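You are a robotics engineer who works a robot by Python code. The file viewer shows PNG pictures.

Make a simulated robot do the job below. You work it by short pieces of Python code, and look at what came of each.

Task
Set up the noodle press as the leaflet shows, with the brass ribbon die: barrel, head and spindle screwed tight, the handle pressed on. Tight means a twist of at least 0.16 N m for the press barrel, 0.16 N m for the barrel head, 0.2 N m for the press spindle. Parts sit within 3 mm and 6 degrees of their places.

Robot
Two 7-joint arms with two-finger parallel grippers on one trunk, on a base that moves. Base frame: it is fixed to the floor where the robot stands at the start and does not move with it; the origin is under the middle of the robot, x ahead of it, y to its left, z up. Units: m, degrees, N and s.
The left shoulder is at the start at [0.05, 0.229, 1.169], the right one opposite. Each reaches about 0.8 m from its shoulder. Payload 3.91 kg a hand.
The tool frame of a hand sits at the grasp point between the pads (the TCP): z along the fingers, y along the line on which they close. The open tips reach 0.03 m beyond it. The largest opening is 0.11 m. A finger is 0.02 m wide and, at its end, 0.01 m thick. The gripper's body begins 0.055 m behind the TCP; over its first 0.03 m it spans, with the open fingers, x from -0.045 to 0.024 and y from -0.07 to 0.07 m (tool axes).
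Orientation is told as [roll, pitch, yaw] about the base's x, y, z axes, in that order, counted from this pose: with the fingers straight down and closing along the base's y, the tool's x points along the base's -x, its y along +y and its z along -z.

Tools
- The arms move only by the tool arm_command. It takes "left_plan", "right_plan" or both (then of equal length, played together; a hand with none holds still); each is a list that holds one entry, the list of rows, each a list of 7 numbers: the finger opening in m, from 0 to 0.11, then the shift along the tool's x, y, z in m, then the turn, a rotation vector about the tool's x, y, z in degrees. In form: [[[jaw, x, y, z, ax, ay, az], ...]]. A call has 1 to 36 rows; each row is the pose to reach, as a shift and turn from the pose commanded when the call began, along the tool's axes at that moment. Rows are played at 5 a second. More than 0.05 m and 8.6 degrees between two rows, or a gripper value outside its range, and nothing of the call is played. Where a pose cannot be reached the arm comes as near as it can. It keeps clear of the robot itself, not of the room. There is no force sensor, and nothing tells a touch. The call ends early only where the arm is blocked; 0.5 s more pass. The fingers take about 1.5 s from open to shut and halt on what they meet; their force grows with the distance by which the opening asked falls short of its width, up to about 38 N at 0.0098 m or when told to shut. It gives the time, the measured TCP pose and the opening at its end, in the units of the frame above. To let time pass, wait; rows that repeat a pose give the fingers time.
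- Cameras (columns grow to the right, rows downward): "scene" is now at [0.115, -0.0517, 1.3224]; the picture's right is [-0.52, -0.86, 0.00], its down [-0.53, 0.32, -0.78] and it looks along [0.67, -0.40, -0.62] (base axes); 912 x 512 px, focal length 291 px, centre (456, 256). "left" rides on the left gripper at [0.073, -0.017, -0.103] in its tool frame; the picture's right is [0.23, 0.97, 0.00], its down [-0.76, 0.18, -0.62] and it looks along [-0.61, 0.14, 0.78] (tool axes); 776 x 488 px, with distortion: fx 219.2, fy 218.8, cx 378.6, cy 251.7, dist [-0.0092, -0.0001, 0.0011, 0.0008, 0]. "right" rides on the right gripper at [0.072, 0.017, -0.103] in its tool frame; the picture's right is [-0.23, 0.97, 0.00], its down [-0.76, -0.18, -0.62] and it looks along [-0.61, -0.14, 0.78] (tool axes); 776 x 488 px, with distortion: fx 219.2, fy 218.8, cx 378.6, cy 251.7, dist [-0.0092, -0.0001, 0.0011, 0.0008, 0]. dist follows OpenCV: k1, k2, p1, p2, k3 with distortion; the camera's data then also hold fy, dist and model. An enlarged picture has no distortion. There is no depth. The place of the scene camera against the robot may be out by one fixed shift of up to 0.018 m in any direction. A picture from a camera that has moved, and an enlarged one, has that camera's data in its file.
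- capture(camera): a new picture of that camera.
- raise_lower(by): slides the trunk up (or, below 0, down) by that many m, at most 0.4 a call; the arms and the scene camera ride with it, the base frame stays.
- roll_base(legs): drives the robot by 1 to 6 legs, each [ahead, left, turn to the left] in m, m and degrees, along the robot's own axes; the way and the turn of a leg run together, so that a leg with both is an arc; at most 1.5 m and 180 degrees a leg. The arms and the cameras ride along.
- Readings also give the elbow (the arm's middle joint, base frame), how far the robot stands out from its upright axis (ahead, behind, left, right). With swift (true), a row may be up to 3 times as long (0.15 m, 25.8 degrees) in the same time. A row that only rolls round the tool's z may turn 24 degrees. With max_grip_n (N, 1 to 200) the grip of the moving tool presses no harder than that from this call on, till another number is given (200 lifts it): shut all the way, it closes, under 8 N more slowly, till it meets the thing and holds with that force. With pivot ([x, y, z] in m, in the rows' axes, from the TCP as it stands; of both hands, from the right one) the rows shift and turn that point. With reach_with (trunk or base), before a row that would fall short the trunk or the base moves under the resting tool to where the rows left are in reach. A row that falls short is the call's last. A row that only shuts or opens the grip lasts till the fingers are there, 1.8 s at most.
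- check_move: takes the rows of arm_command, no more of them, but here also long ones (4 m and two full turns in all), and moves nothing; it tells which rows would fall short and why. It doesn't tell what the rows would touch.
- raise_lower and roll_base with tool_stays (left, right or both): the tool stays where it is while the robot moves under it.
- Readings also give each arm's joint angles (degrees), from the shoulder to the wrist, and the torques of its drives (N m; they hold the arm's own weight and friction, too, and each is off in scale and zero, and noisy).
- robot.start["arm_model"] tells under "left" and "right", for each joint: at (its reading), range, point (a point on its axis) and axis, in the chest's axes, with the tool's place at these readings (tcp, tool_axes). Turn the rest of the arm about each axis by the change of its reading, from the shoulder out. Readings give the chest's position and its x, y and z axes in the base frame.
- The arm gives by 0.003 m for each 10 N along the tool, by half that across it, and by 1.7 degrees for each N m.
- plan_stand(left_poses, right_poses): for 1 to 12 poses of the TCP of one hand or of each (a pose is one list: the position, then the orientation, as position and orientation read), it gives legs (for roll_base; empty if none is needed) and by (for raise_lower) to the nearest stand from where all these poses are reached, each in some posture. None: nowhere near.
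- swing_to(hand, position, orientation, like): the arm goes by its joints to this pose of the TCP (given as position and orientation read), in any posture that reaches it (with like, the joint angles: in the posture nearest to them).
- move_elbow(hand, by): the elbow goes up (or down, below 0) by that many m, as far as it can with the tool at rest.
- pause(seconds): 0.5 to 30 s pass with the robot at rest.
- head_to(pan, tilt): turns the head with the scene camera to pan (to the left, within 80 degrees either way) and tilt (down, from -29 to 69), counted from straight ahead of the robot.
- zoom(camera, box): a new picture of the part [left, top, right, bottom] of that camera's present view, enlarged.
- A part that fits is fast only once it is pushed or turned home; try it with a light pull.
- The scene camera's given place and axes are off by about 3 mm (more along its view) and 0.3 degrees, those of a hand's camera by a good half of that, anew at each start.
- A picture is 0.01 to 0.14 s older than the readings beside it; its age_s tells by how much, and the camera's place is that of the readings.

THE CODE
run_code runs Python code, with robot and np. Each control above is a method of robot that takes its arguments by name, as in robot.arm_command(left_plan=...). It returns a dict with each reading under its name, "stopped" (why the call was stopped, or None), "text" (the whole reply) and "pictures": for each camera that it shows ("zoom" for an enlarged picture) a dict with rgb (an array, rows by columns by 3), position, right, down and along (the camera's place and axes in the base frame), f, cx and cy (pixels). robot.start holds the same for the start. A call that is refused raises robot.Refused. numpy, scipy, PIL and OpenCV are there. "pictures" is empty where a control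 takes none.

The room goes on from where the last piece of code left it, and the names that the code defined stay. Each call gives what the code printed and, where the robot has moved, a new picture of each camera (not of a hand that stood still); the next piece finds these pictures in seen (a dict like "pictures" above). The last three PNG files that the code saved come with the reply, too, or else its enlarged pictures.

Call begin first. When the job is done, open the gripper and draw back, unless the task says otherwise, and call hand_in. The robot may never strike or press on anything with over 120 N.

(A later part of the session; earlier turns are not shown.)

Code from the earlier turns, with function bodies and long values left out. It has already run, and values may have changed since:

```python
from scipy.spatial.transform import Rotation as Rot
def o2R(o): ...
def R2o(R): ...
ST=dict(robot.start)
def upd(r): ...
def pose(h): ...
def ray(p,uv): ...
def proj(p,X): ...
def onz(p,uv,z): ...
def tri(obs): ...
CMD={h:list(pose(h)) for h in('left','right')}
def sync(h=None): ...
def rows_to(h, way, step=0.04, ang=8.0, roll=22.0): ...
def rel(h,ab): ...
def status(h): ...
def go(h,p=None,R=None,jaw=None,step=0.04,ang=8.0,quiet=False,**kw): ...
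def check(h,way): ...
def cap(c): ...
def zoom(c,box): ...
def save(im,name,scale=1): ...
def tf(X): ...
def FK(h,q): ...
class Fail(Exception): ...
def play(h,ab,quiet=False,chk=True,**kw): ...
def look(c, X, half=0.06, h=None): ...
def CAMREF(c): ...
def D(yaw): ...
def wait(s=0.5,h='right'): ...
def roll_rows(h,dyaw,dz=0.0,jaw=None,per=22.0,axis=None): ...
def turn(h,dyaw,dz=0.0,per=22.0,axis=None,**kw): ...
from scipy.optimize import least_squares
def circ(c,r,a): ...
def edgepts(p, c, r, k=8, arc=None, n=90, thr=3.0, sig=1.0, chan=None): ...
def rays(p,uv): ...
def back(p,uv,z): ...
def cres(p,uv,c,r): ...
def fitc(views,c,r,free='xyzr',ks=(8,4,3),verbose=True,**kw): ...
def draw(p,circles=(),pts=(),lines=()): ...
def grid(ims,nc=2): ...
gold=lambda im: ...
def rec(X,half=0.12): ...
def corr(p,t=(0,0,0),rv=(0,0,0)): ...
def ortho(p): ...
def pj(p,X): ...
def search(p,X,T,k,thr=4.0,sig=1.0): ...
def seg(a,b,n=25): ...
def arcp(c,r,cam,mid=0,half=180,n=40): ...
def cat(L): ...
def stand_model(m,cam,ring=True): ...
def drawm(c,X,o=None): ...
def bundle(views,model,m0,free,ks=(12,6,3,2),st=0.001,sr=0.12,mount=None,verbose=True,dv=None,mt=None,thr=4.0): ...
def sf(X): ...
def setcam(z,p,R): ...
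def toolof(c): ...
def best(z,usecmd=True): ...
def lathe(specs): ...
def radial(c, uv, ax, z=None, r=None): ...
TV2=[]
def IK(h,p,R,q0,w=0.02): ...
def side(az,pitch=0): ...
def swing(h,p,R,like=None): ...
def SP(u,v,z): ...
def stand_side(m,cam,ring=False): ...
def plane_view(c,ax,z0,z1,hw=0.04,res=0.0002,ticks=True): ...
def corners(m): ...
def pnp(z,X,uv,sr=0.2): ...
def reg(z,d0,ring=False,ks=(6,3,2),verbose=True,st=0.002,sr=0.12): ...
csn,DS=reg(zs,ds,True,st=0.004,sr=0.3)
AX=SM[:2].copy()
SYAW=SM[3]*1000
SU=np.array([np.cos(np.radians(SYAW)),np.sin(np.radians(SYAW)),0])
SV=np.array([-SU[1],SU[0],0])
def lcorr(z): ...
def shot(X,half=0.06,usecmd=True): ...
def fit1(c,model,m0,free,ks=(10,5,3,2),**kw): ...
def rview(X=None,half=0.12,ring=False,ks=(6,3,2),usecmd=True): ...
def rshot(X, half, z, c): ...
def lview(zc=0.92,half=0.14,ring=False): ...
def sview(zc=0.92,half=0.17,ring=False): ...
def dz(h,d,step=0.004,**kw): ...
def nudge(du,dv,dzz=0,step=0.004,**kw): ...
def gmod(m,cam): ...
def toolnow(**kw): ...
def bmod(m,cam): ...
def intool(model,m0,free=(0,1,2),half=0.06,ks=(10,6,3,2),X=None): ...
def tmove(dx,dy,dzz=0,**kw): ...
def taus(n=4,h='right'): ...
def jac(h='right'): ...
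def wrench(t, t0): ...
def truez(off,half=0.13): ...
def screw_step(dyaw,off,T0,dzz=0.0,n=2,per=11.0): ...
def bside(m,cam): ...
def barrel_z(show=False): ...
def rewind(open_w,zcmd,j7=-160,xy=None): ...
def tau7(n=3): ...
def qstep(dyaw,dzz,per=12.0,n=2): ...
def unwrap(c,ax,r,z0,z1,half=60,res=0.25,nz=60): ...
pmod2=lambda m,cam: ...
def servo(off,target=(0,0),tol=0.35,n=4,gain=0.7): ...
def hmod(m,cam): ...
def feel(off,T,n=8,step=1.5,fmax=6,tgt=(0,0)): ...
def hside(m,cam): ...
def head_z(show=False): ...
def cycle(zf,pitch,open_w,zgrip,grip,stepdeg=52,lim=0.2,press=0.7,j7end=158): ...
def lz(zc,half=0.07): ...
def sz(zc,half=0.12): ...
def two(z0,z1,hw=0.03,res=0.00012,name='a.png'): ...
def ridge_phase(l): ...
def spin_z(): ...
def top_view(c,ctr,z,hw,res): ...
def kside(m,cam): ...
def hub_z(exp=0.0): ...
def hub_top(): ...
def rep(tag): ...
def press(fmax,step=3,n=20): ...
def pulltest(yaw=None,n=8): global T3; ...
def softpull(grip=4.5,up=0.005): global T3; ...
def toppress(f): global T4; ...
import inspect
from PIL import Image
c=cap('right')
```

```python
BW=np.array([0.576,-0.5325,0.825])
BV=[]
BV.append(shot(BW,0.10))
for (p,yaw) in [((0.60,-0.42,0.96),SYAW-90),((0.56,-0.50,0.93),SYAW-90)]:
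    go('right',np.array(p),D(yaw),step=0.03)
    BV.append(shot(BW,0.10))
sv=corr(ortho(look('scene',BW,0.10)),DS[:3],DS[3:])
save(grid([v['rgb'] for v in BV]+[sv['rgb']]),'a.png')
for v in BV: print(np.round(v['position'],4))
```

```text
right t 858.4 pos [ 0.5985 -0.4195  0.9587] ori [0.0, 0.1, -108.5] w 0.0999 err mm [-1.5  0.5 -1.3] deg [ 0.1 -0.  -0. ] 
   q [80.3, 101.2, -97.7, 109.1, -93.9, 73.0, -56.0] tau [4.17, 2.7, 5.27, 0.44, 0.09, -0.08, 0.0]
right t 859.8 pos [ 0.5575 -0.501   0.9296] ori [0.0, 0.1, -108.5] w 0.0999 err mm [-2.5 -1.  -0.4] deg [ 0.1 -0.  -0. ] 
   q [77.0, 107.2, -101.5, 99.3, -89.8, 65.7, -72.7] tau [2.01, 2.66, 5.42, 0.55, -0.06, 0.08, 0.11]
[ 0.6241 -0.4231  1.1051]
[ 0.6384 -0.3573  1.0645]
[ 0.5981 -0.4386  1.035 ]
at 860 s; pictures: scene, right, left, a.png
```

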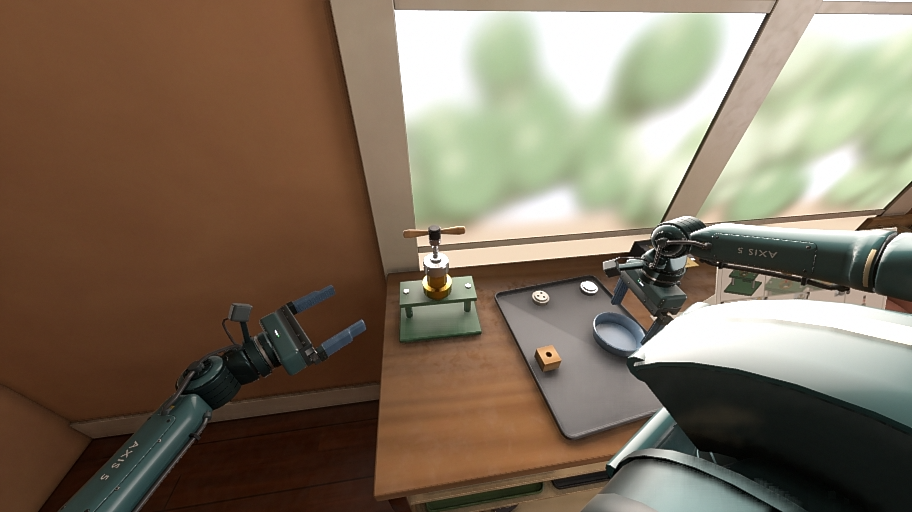

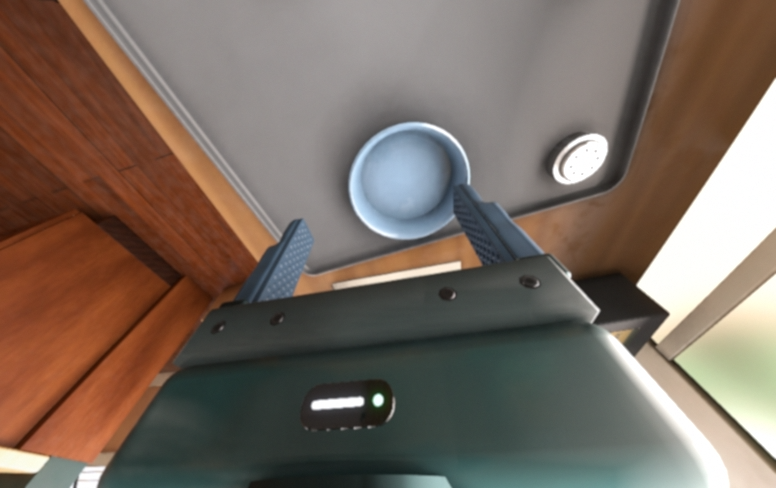

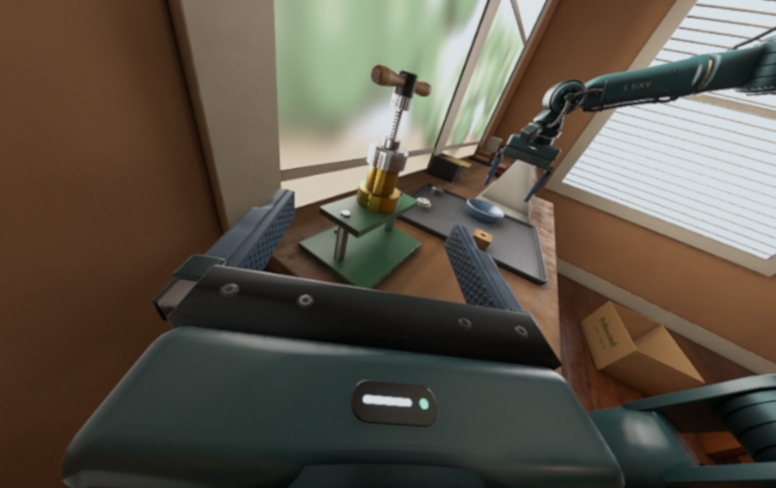

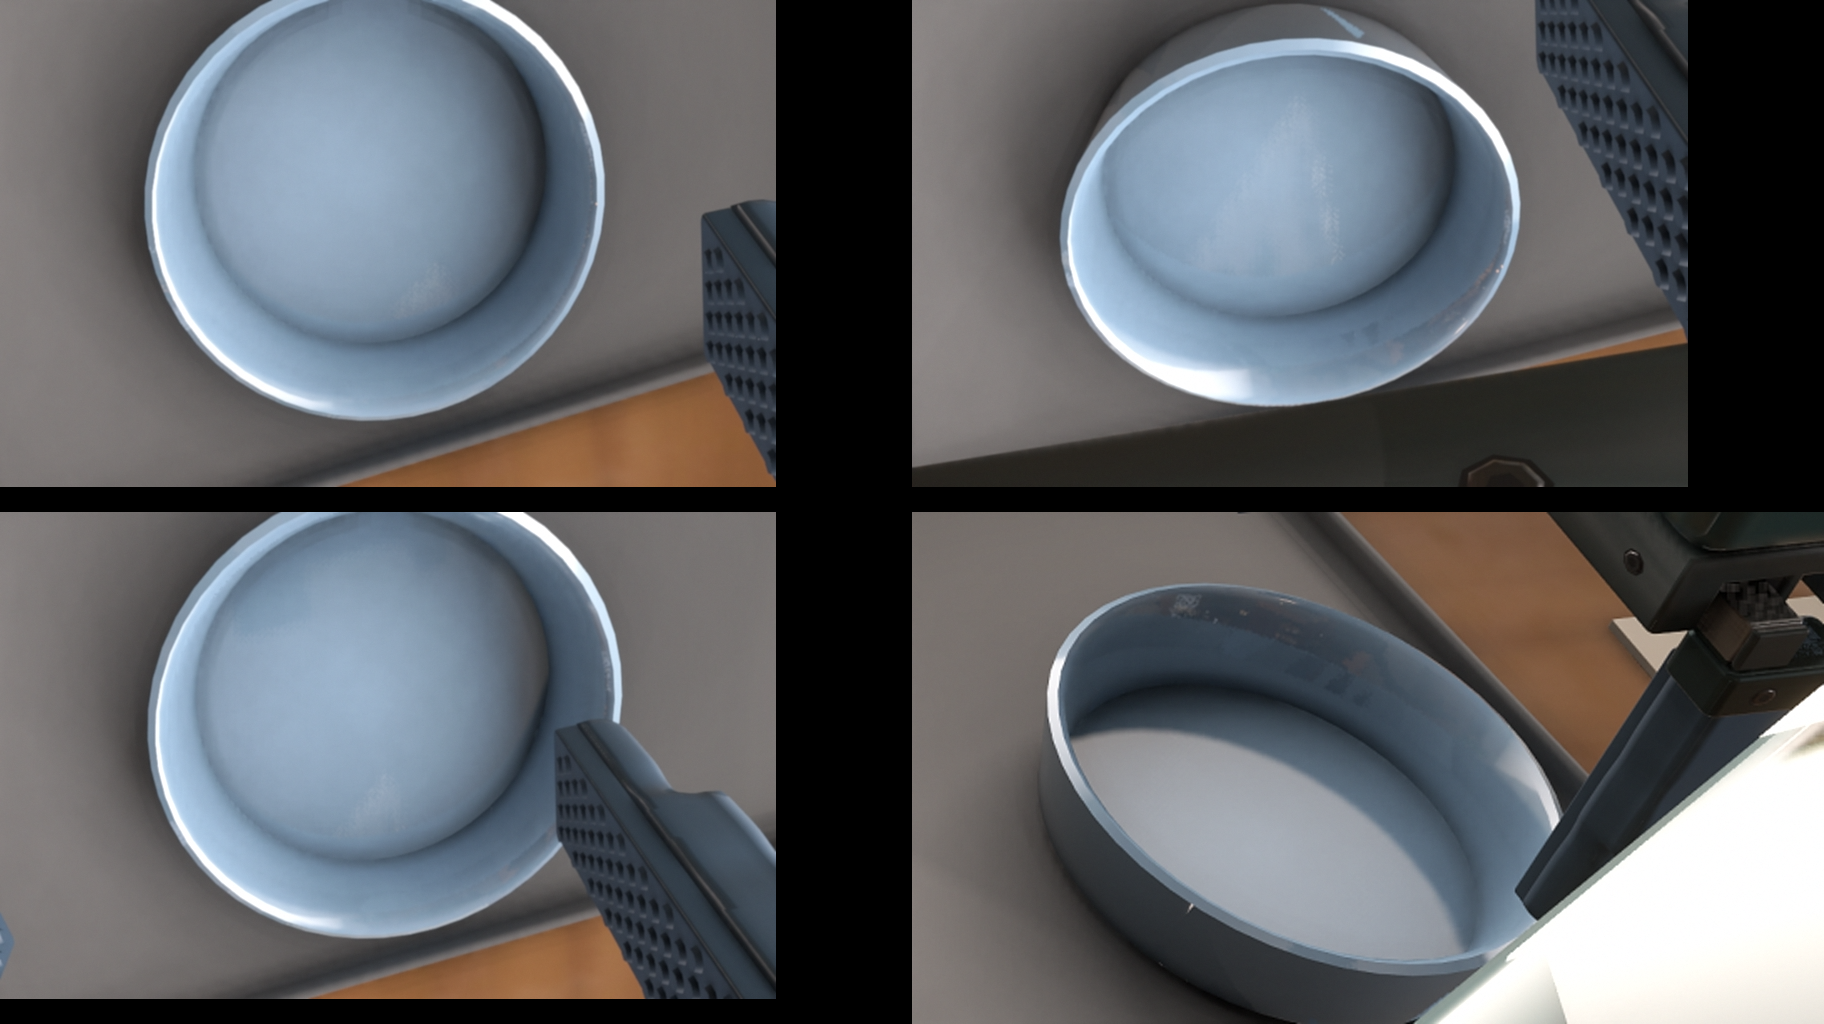

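```python
def cfit(views,pts,m0):
    def f(m):
        r=[]
        for v,P in zip(views,pts):
            for q in P:
                X=onz(v,np.array(q,float),m[2]); r.append((np.hypot(*(X[:2]-m[:2]))-m[3])*1000)
        return np.array(r)
    s=least_squares(f,m0); print(np.round(s.x*1000,2),np.round(s.fun,1)); return s.x
P0=[(146,205),(604,185),(365,420),(245,8),(503,5),(200,345),(545,338)]
P1=[(1062-912,243),(1519-912,205),(1310-912,39),(1275-912,405)]
P2=[(149,722-512),(621,690-512),(365,937-512)]
P3=[(1048-912,690-512),(1205-912,584-512),(1410-912,975-512)]
m=cfit(BV+[sv],[P0,P1,P2,P3],[0.576,-0.5325,0.84,0.055])
mod=lathe([(0,180)])
m2,_,_,cams,_=bundle(BV,mod,m,[0,1,2,3],ks=(4,3,2))
print(sf(m2[:3]))
# foot
for q in [(1290-912,3),(1180-912,30),(1400-912,30)]:
    for z in (0.804,0.806):
        X=onz(BV[1],np.array(q,float),z); print(z,np.round(np.hypot(*(X[:2]-m2[:2]))*1000,1))
save(grid([draw(v,[m2]) for v in cams]+[plane_view(sv,m2[:2],0.79,0.86,0.07,0.0002)]),'a.png')
```

```text
[ 578.36 -523.09  836.65   56.13] [-0.3  0.1  0.2  1.4  0.5 -0.3 -0.4 -0.3 -0.1 -0.4  0.1 -0.5  0.3  0.9
 -0.3 -0.7 -0.1]
m [ 578.16 -523.14  837.21   56.19] n [30, 35, 26] mad px 0.13 
[[-127.6 -415.6  837.2]]
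0.804 48.7
0.806 49.7
0.804 49.3
0.806 50.2
0.804 50.0
0.806 50.5
at 860 s; pictures: a.png
```

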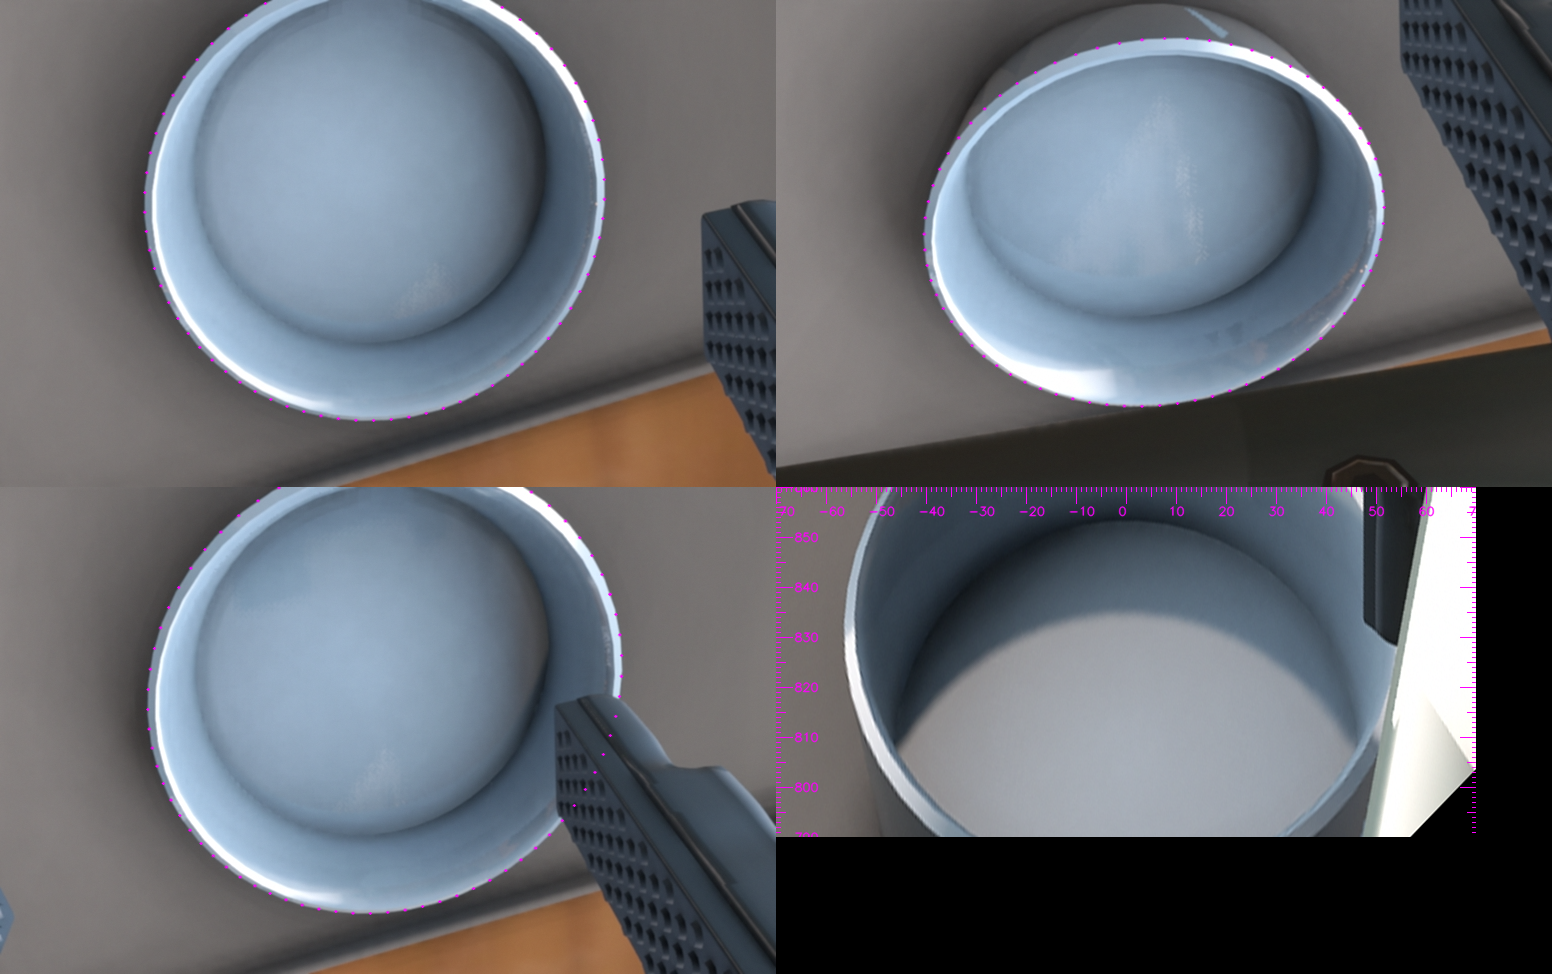

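```python
BM=m2.copy()
for v,qs in ((cams[0],[(192,165),(546,160),(375,343)]),(cams[1],[(1100-912,180),(1456-912,155),(1280-912,318)])):
    print([round(float(np.hypot(*(onz(v,np.array(q,float),0.809)[:2]-BM[:2]))*1000),1) for q in qs])
print('inner rim',[round(float(np.hypot(*(onz(cams[0],np.array(q,float),BM[2])[:2]-BM[:2]))*1000),1) for q in [(157,205),(596,190)]])
TB=np.radians(11)
Zup=np.array([0,0,1.])
zt=SU*np.sin(TB)-Zup*np.cos(TB); xt=SV.copy(); yt=np.cross(zt,xt)
RB=np.array([xt,yt,zt]).T
print(np.round(RB,3),np.round(D(SYAW-90),3))
rimpt=np.array([BM[0],BM[1],BM[2]+0.0005])-SU*0.0547
GB=rimpt-zt*0.0085
print(GB)
go('right',GB-zt*0.045,RB,jaw=0.026,step=0.02,max_grip_n=20)
c=shot(rimpt,0.07); save(c,'a.png')
mm=fit1(c,mod,BM,[0,1],ks=(10,5,3,2)); tp,tR=toolof(c)
print('rim point in tool',np.round(tR.T@(np.array([mm[0],mm[1],mm[2]+0.0005])-SU*0.0547-tp)*1000,2))
save(draw(c,[mm]),'a.png')
```

```text
[47.0, 46.6, 47.4]
[47.1, 46.9, 48.6]
inner rim [53.1, 54.2]
[[ 0.317  0.931  0.181]
 [ 0.949 -0.311 -0.06 ]
 [ 0.     0.191 -0.982]] [[ 0.317  0.949  0.   ]
 [ 0.949 -0.317  0.   ]
 [ 0.     0.    -1.   ]]
[ 0.5247 -0.5053  0.846 ]
right t 861.2 pos [ 0.516  -0.5011  0.891 ] ori [10.9, 0.0, -108.4] w 0.0699 err mm [-0.6  1.5  0.8] deg [0.  0.1 0.1] 
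   q [78.0, 116.1, -114.2, 107.1, -100.3, 44.8, -69.6] tau [-0.4, 2.96, 4.15, 0.8, -0.13, -0.24, 0.1]
m [ 579.67 -522.89  837.21   56.19] n [12] mad px 0.15 
rim point in tool [-0.04  1.41 54.06]
at 861 s; pictures: scene, right, left, a.png
```

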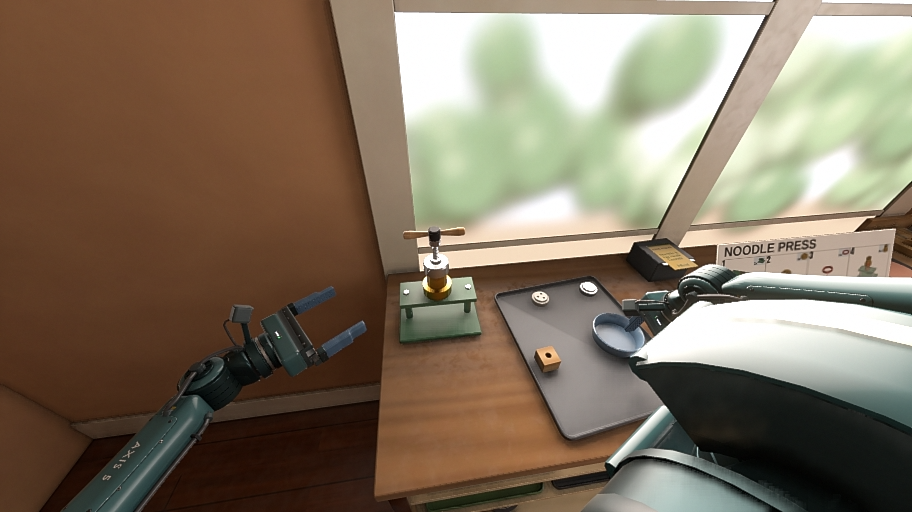

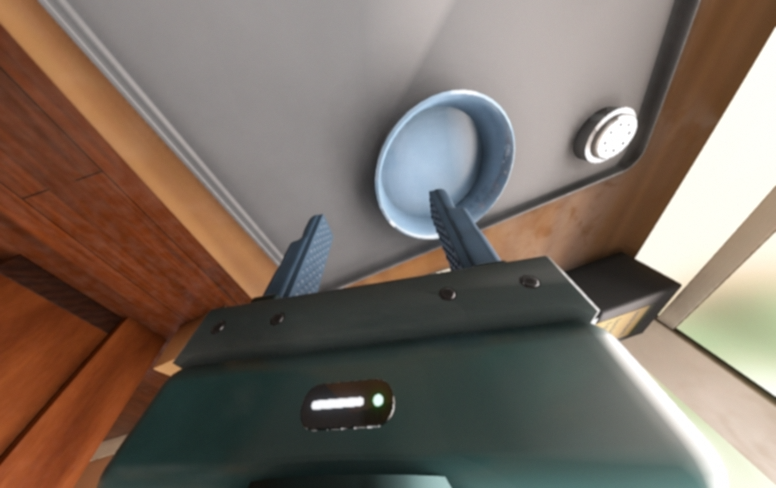

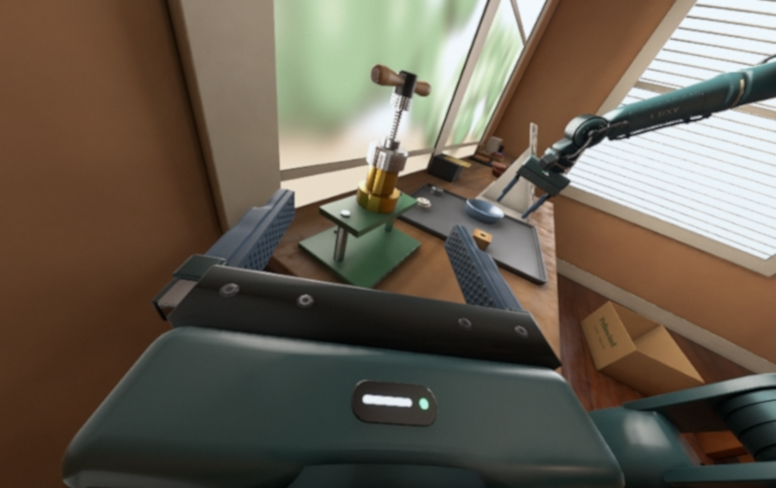

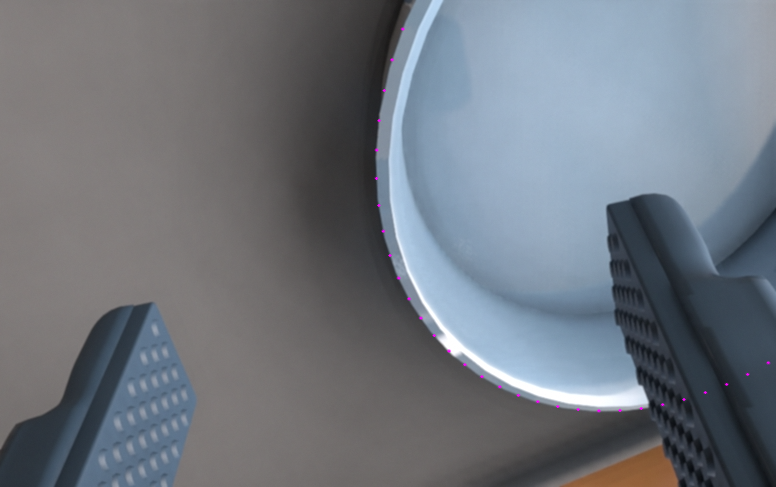

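```python
go('right',jaw=0.024)
wait(0.6)
if ST['right_opening']<0.03 if 'right_opening' in ST else True:
    pass
print({k:v for k,v in ST.items() if 'open' in k or 'grip' in k or 'width' in k})
```

```text
right t 863.2 pos [ 0.5157 -0.5017  0.8904] ori [11.0, 0.0, -108.4] w 0.0261 err mm [-0.9  0.9  0.2] deg [0.  0.  0.1] 
   q [77.9, 116.2, -114.2, 107.2, -100.3, 44.5, -69.7] tau [-0.23, 2.56, 4.72, 0.89, -0.03, -0.17, 0.07]
right t 863.8 pos [ 0.5157 -0.5017  0.8903] ori [11.0, 0.0, -108.4] w 0.0248 err mm [-0.9  0.9  0.1] deg [0.  0.  0.1] 
   q [77.9, 116.2, -114.2, 107.2, -100.3, 44.5, -69.7] tau [-0.1, 2.51, 4.53, 0.71, -0.02, -0.15, 0.08]
{'left_width': 0.1099, 'right_width': 0.0248}
at 864 s; pictures: scene, right
```

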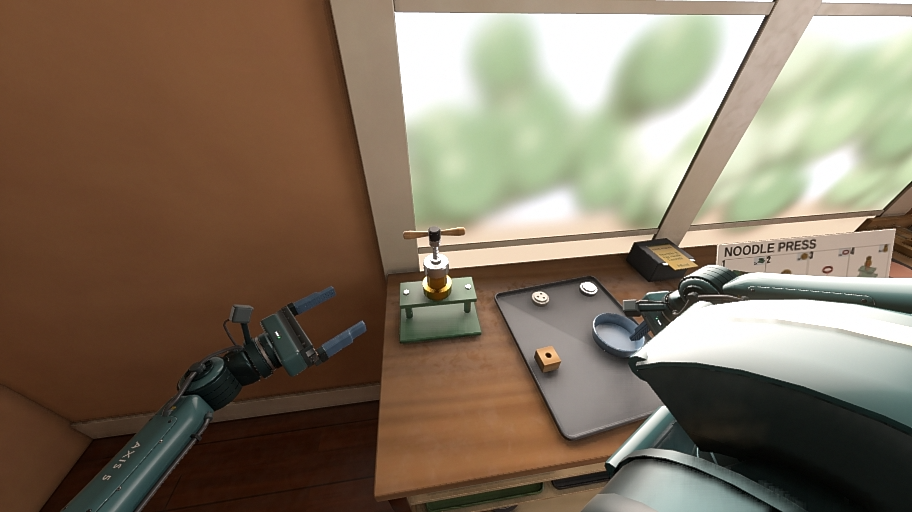

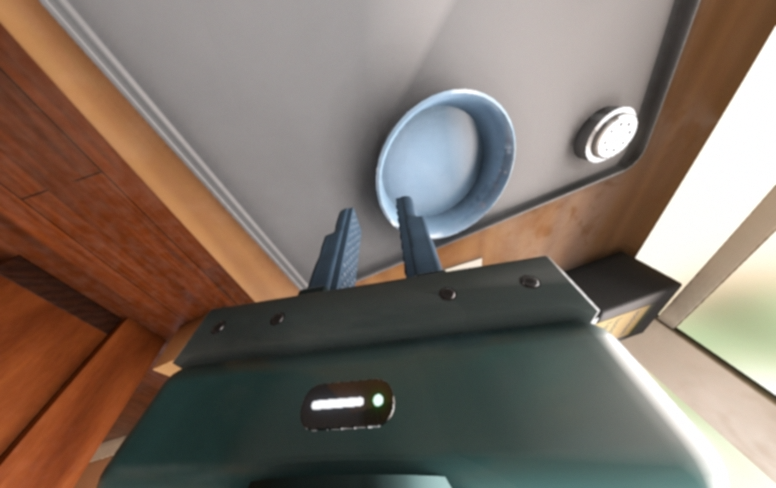

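```python
go('right',GB+yt*0.0008,RB,step=0.008)
c=shot(rimpt+SU*0.03,0.10)
mm=fit1(c,mod,BM,[0,1],ks=(8,5,3,2)); tp,tR=toolof(c)
print('rim point in tool',np.round(tR.T@(np.array([mm[0],mm[1],mm[2]+0.0005])-SU*0.0547-tp)*1000,2))
save(draw(c,[mm]),'a.png')
```

```text
right t 865.5 pos [ 0.5235 -0.5057  0.8467] ori [11.0, 0.0, -108.4] w 0.0241 err mm [-2.  -0.1  0.5] deg [ 0.  -0.   0.1] 
   q [77.2, 108.7, -121.7, 100.7, -100.5, 35.8, -67.2] tau [0.35, 2.73, 4.21, 0.53, -0.08, -0.18, 0.09]
m [ 579.22 -523.29  837.21   56.19] n [17] mad px 0.39 
rim point in tool [0.8  1.15 8.91]
at 865 s; pictures: scene, right, a.png
```

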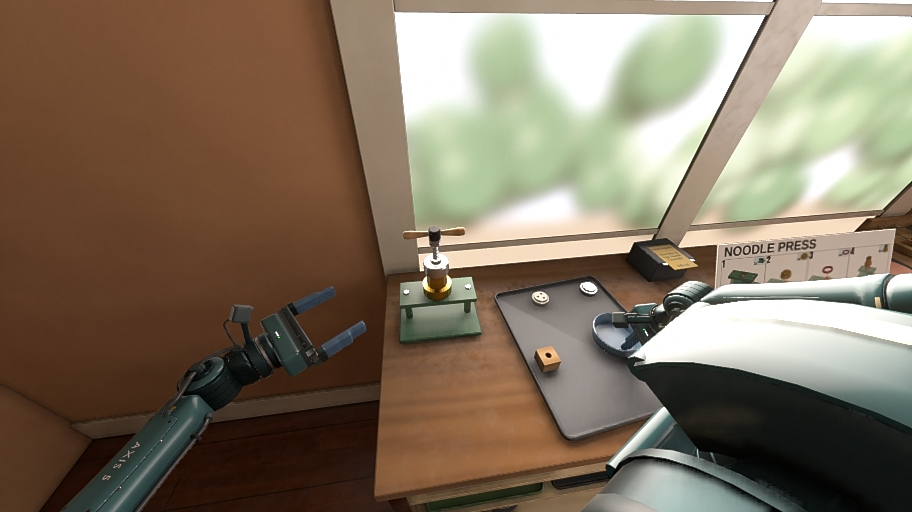

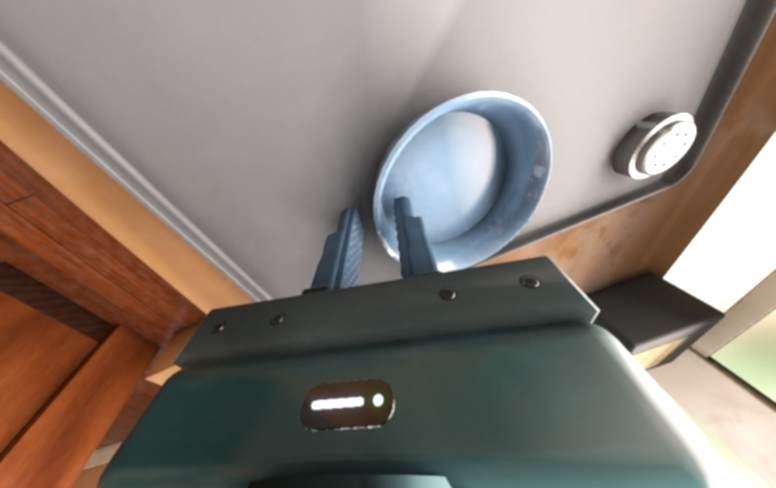

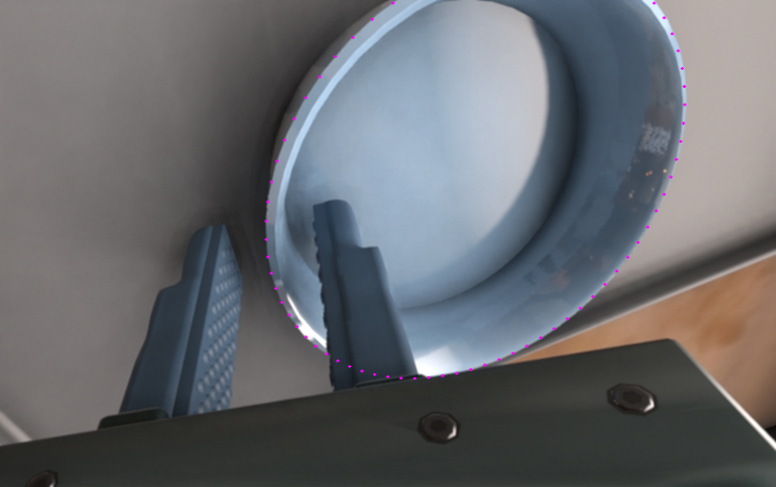

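```python
tmove(0.5,0.8,0)
go('right',jaw=0.010)
go('right',jaw=0.0,max_grip_n=30)
wait(0.8)
def tiltmod(m,cam):
    # m = centre(3), r, tilt about SV, tilt about SU
    Rm=Rot.from_rotvec(SV*m[4]*10+SU*m[5]*10).as_matrix()
    a=np.linspace(0,2*np.pi,72,endpoint=False)
    X=np.stack([np.cos(a),np.sin(a),0*a],1)@Rm.T; T=np.stack([-np.sin(a),np.cos(a),0*a],1)@Rm.T
    return m[:3]+m[3]*X,T
c=shot(BM[:3],0.12); m0=fit1(c,tiltmod,[*BM,0,0],[0,1,2],ks=(8,5,3,2)); tp,tR=toolof(c)
OB0=tR.T@(m0[:3]-tp); print('centre in tool',np.round(OB0*1000,2))
dz('right',0.02,step=0.004)
wait(0.5)
c2=shot(BM[:3]+[0,0,0.02],0.12); tp,tR=toolof(c2)
m1=fit1(c2,tiltmod,[*(tp+tR@OB0),BM[3],0,0],[0,1,2,4,5],ks=(12,8,5,3,2))
print('centre in tool',np.round(tR.T@(m1[:3]-tp)*1000,2),'tilt',np.degrees(m1[4:]*10))
save(grid([drawm(c,tiltmod(m0,0)[0]),drawm(c2,tiltmod(m1,0)[0])]),'a.png')
```

```text
right t 866.0 pos [ 0.5251 -0.5041  0.846 ] ori [11.0, 0.0, -108.4] w 0.0241 err mm [-1.3  1.2 -0.4] deg [ 0.  -0.   0.1] 
   q [77.2, 108.4, -121.7, 100.6, -100.6, 35.9, -66.9] tau [1.18, 2.46, 4.4, 0.17, -0.1, -0.09, 0.09]
right t 867.0 pos [ 0.5252 -0.5043  0.846 ] ori [11.0, 0.0, -108.4] w 0.0096 err mm [-1.2  1.  -0.4] deg [ 0.  -0.   0.1] 
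   q [77.2, 108.4, -121.7, 100.6, -100.6, 35.9, -66.9] tau [0.76, 2.76, 3.99, 0.42, -0.03, -0.19, 0.04]
right t 867.8 pos [ 0.525  -0.5042  0.8462] ori [11.2, 0.2, -108.6] w 0.005 err mm [-1.4  1.1 -0.2] deg [ 0.1 -0.3 -0.1] 
   q [77.2, 108.6, -121.7, 100.7, -100.6, 35.6, -66.7] tau [0.87, 3.41, 3.56, 0.55, -0.04, -0.19, 0.05]
right t 868.6 pos [ 0.525  -0.5042  0.8462] ori [11.4, 0.2, -108.7] w 0.0051 err mm [-1.4  1.1 -0.2] deg [ 0.1 -0.4 -0.2] 
   q [77.2, 108.6, -121.7, 100.7, -100.6, 35.6, -66.7] tau [0.85, 2.56, 4.19, 0.69, -0.07, -0.09, 0.04]
m [ 578.62 -523.96  834.97   56.19    0.      0.  ] n [51] mad px 0.28 
centre in tool [-1.26 52.97 22.24]
right t 870.1 pos [ 0.5247 -0.5047  0.8656] ori [10.9, 0.1, -108.5] w 0.005 err mm [-1.7  0.6 -0.8] deg [ 0.1  0.1 -0. ] 
   q [76.9, 111.9, -116.9, 103.5, -99.8, 40.5, -68.6] tau [1.19, 2.55, 4.96, 0.24, 0.0, -0.26, 0.05]
right t 870.6 pos [ 0.525  -0.5049  0.8655] ori [10.9, 0.1, -108.5] w 0.005 err mm [-1.4  0.4 -0.9] deg [ 0.1  0.1 -0. ] 
   q [76.9, 111.8, -116.9, 103.4, -99.8, 40.4, -68.5] tau [1.28, 2.66, 4.91, 0.6, -0.05, -0.32, 0.03]
m [ 577.54 -521.85  855.22   56.19    0.14   -2.39] n [45] mad px 0.29 
centre in tool [ 1.11 51.76 21.24] tilt [ 0.0821 -1.3686]
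at 871 s; pictures: scene, right, a.png
```

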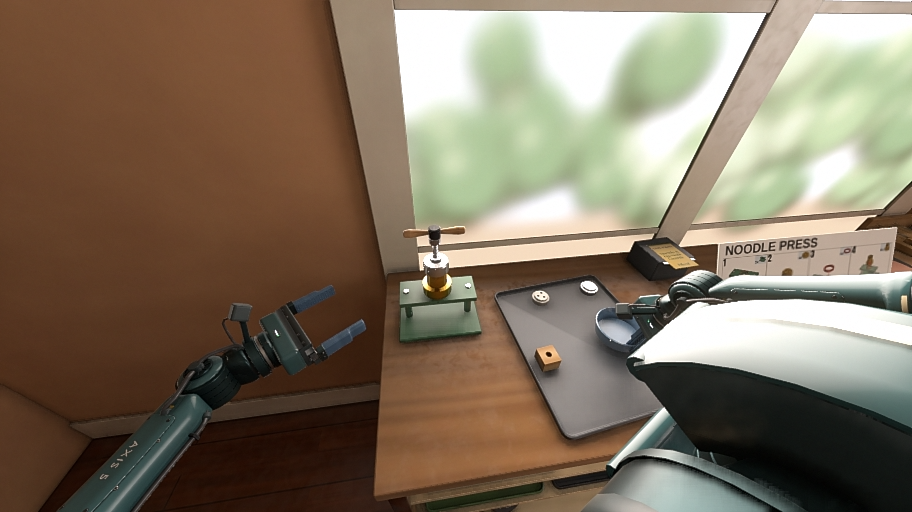

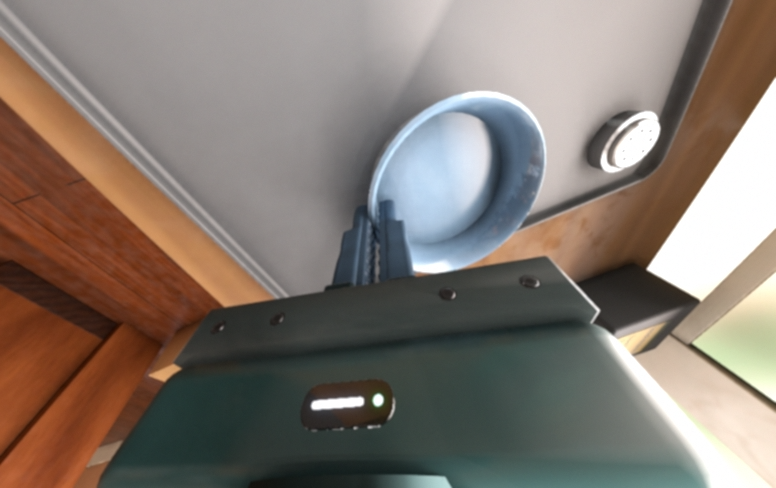

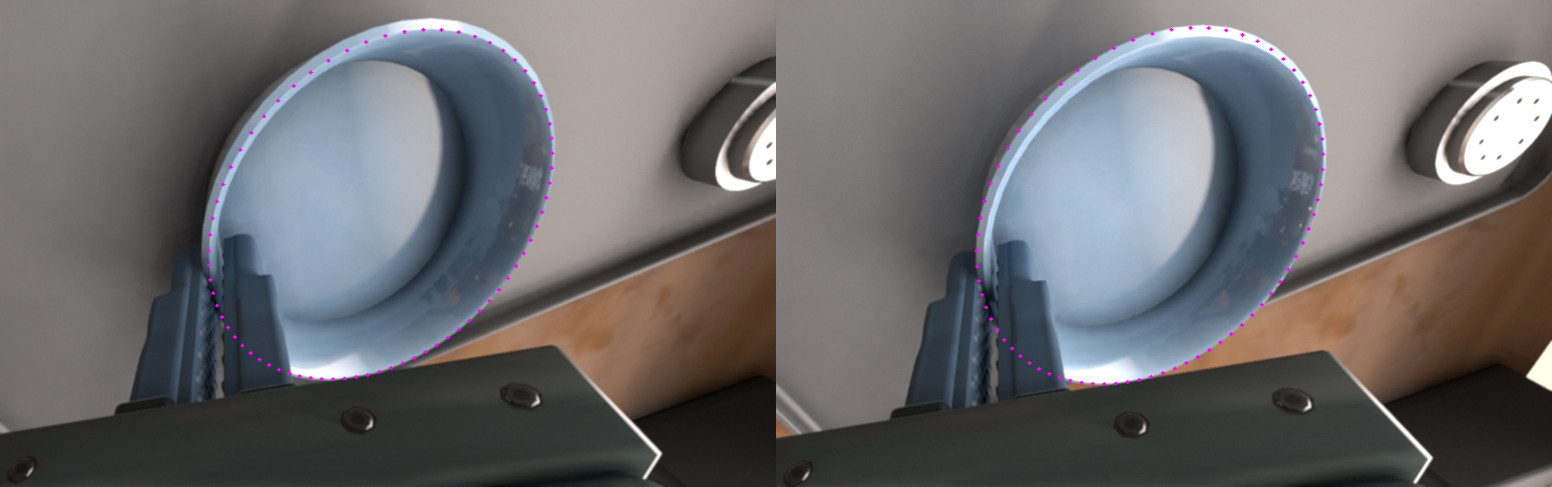

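```python
dz('right',0.055,step=0.01)
off=GB-np.array([BM[0],BM[1],0.8055])   # TCP relative to bowl foot centre
print(np.round(sf(off+[*AX,0]),1))
go('right',SP(-0.140,0,0.880)+off,RB,step=0.015)
go('right',SP(-0.140,0,0.828)+off,RB,step=0.008)
l=lz(0.85,0.16); s=sz(0.85,0.2)
save(grid([l['rgb'],s['rgb']]),'a.png')
```

```text
right t 872.1 pos [ 0.5246 -0.5054  0.9217] ori [10.9, 0.1, -108.5] w 0.005 err mm [-1.8 -0.1  0.3] deg [ 0.1  0.1 -0. ] 
   q [75.5, 117.8, -106.2, 108.5, -96.6, 49.8, -71.5] tau [0.02, 3.26, 5.68, 0.11, 0.01, -0.24, 0.01]
[[-56.3  -0.   40.5]]
right t 878.2 pos [ 0.6424 -0.1081  0.9208] ori [10.9, 0.1, -108.5] w 0.005 err mm [-2.1 -0.9  0.3] deg [ 0.1  0.1 -0. ] 
   q [78.2, 53.6, -102.4, 123.7, -119.6, 77.9, 11.5] tau [9.95, 1.23, 5.08, 2.35, -0.44, -0.06, 0.01]
right t 880.0 pos [ 0.6419 -0.1074  0.8693] ori [11.0, 0.1, -108.5] w 0.005 err mm [-2.6 -0.2  0.8] deg [ 0.1 -0.  -0. ] 
   q [72.0, 51.2, -104.9, 118.6, -126.4, 72.9, 12.6] tau [10.26, 0.84, 4.85, 2.46, -0.41, 0.04, 0.07]
at 880 s; pictures: scene, right, left, a.png
```

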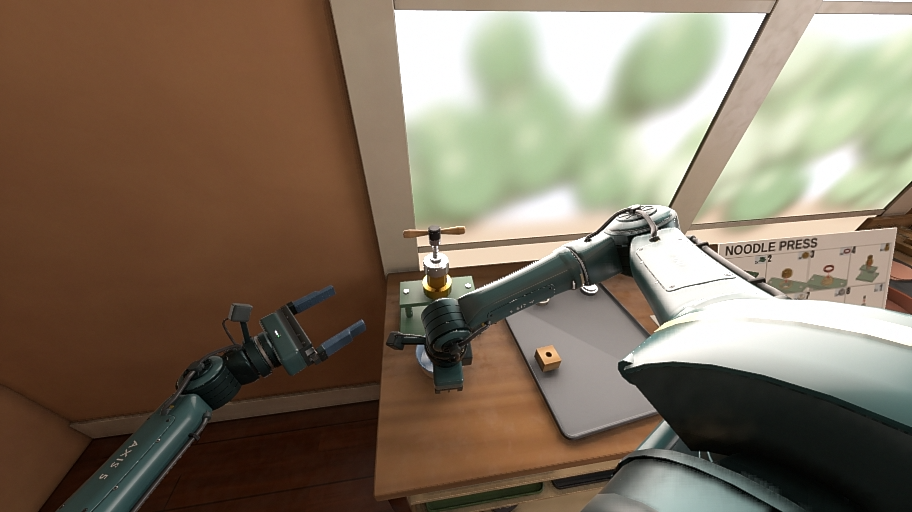

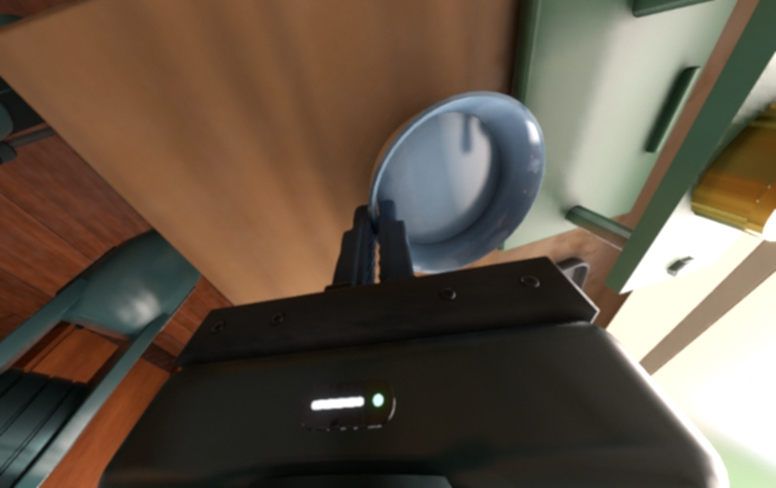

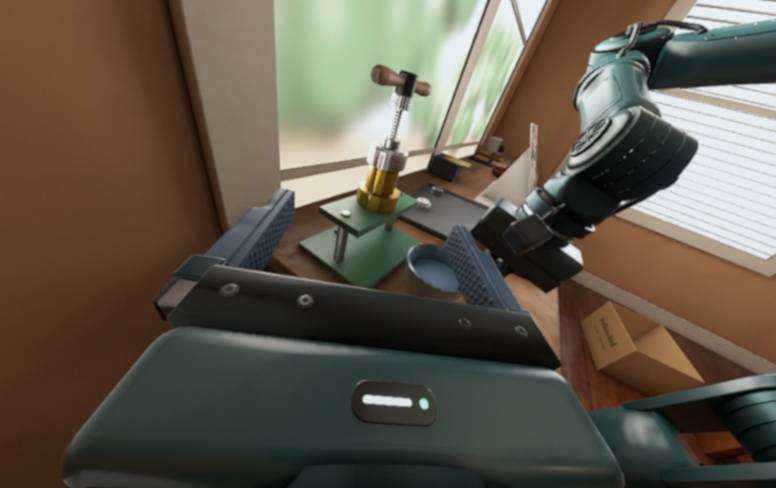

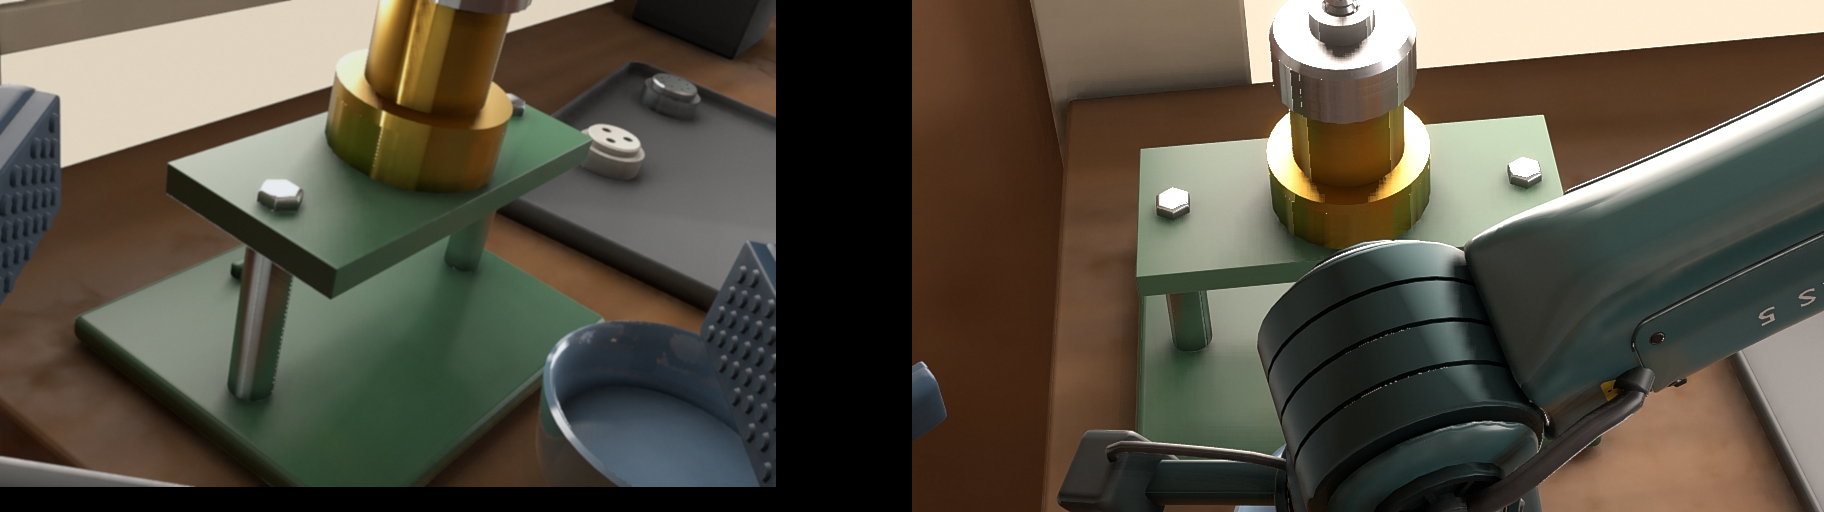

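```python
c=shot(SP(-0.03,0,0.83),0.16)
tp,tR=toolof(c)
save(c,'a.png',2)
print(sf(tp))
for nm,q in [('corner FR',(603,319)),('corner BL',(76,322)),('postL',(250,388)),('postR',(461,262)),('bar',(235,275))]:
    print(nm,sf(onz(l,np.array(q,float),0.815)))
```

```text
[[-197.4   -0.4  868.5]]
corner FR [[-73.8 -95.3 815. ]]
corner BL [[ 68.3 102.5 815. ]]
postL [[ -1.7  76.8 815. ]]
postR [[ -0.9 -74.  815. ]]
bar [[ 55.5  28.  815. ]]
at 880 s; pictures: a.png
```

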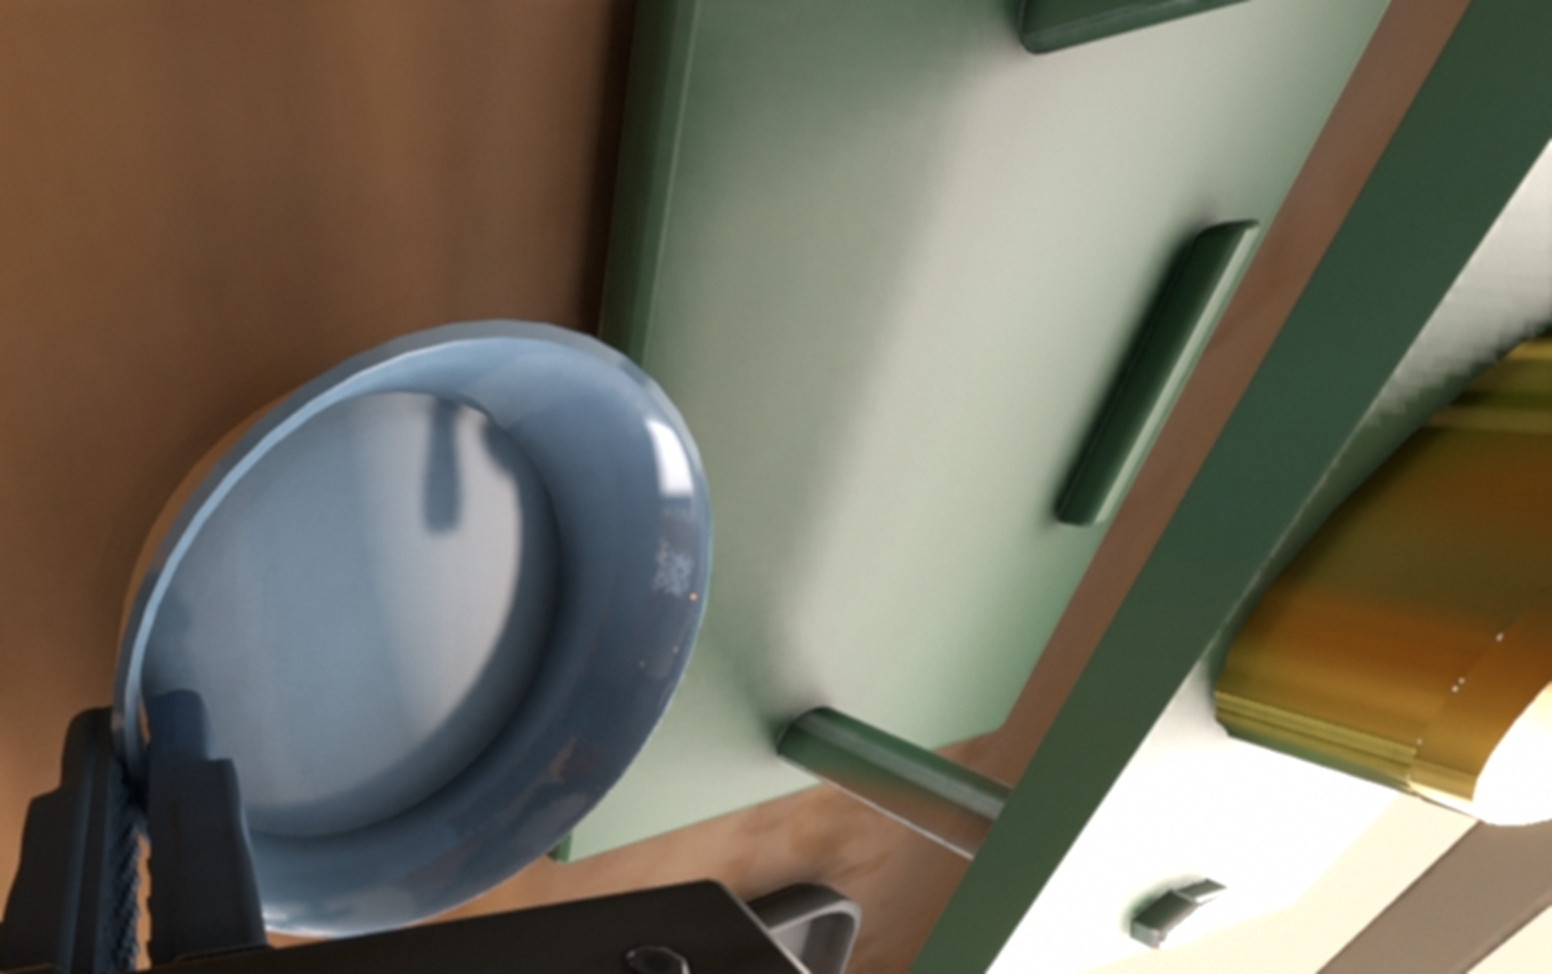

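```python
for z in (0.815,0.813):
  for nm,q in [('front edge a',(700,0)),('front edge b',(645,355)),('corner FR',(568,858)),('corner BR',(1002,727)),('bar L foot',(1197,232)),('bar R foot',(1057,515)),('postR',(803,735)),('postL',(1045,20))]:
    print(z,nm,sf(onz(c,np.array(q,float)/2,z)))
print('tri postR', sf(tri([c,l],[np.array([803,735.])/2,np.array([461,262.])])[0]) if True else '')
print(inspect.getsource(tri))
tp,tR=toolof(c)
m1=fit1(c,tiltmod,[*(tp+tR@np.array([1.1,52,21.2])/1000),BM[3],0,0],[0,1,2,4,5],ks=(6,4,3,2))
print(sf(m1[:3]),'tilt',np.degrees(m1[4:]*10))
save(grid([drawm(c,tiltmod(m1,0)[0]),drawm(l,tiltmod(m1,0)[0])]),'a.png')
```

```text
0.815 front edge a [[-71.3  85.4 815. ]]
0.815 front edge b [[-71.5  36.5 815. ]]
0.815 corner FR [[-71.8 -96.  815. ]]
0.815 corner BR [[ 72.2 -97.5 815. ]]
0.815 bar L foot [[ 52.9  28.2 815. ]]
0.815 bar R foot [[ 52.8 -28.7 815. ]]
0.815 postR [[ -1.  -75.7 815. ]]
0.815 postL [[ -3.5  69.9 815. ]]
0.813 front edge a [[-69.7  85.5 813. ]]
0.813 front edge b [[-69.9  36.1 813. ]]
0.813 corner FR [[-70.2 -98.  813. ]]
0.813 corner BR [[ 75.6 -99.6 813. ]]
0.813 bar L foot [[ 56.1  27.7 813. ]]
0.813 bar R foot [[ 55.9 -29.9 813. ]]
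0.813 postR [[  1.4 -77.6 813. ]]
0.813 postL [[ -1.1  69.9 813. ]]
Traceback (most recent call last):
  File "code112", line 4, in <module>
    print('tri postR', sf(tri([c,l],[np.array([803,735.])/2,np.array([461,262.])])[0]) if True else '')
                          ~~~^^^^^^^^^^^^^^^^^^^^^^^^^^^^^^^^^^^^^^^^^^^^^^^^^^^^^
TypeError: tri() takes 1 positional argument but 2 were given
at 880 s; pictures: none, as the robot has not moved
```

```python
tp,tR=toolof(c)
m1=fit1(c,tiltmod,[*(tp+tR@np.array([1.1,52,21.2])/1000),BM[3],0,0],[0,1,2,4,5],ks=(6,4,3,2))
print(sf(m1[:3]),'tilt',np.degrees(m1[4:]*10))
go('right',SP(-0.075,0,0.824)+off,RB,step=0.006)
go('right',SP(-0.050,0,0.821)+off,RB,step=0.004)
l=lz(0.86,0.16)
c=shot(SP(-0.04,0,0.84),0.16); tp,tR=toolof(c)
m1=fit1(c,tiltmod,[*(tp+tR@np.array([1.1,52,21.2])/1000),BM[3],0,0],[0,1,2,4,5],ks=(6,4,3,2))
print(sf(m1[:3]),'tilt',np.degrees(m1[4:]*10))
save(grid([drawm(c,tiltmod(m1,0)[0]),drawm(l,tiltmod(m1,0)[0])]),'a.png')
```

```text
m [ 696.71 -124.34  858.94   56.19    4.11    1.23] n [42] mad px 0.45 
[[-141.4    0.3  858.9]] tilt [2.3557 0.7047]
right t 882.6 pos [ 0.7064 -0.1281  0.8645] ori [10.9, 0.1, -108.5] w 0.005 err mm [ 0.2 -0.3 -0. ] deg [ 0.1  0.1 -0. ] 
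   q [75.0, 50.5, -104.6, 106.5, -119.5, 67.9, 1.0] tau [11.8, 1.06, 5.52, 1.92, -0.41, -0.01, 0.1]
right t 884.4 pos [ 0.7287 -0.1362  0.8605] ori [10.9, 0.1, -108.5] w 0.005 err mm [-1.2 -0.5 -1. ] deg [ 0.1  0.1 -0. ] 
   q [75.0, 49.4, -103.8, 101.2, -117.4, 66.4, -3.5] tau [12.73, 1.82, 5.83, 1.84, -0.34, -0.05, 0.04]
m [ 781.36 -151.18  851.96   56.19    1.8    -0.05] n [39] mad px 0.31 
[[-52.6   1.6 852. ]] tilt [ 1.0325 -0.0283]
at 884 s; pictures: scene, right, a.png
```

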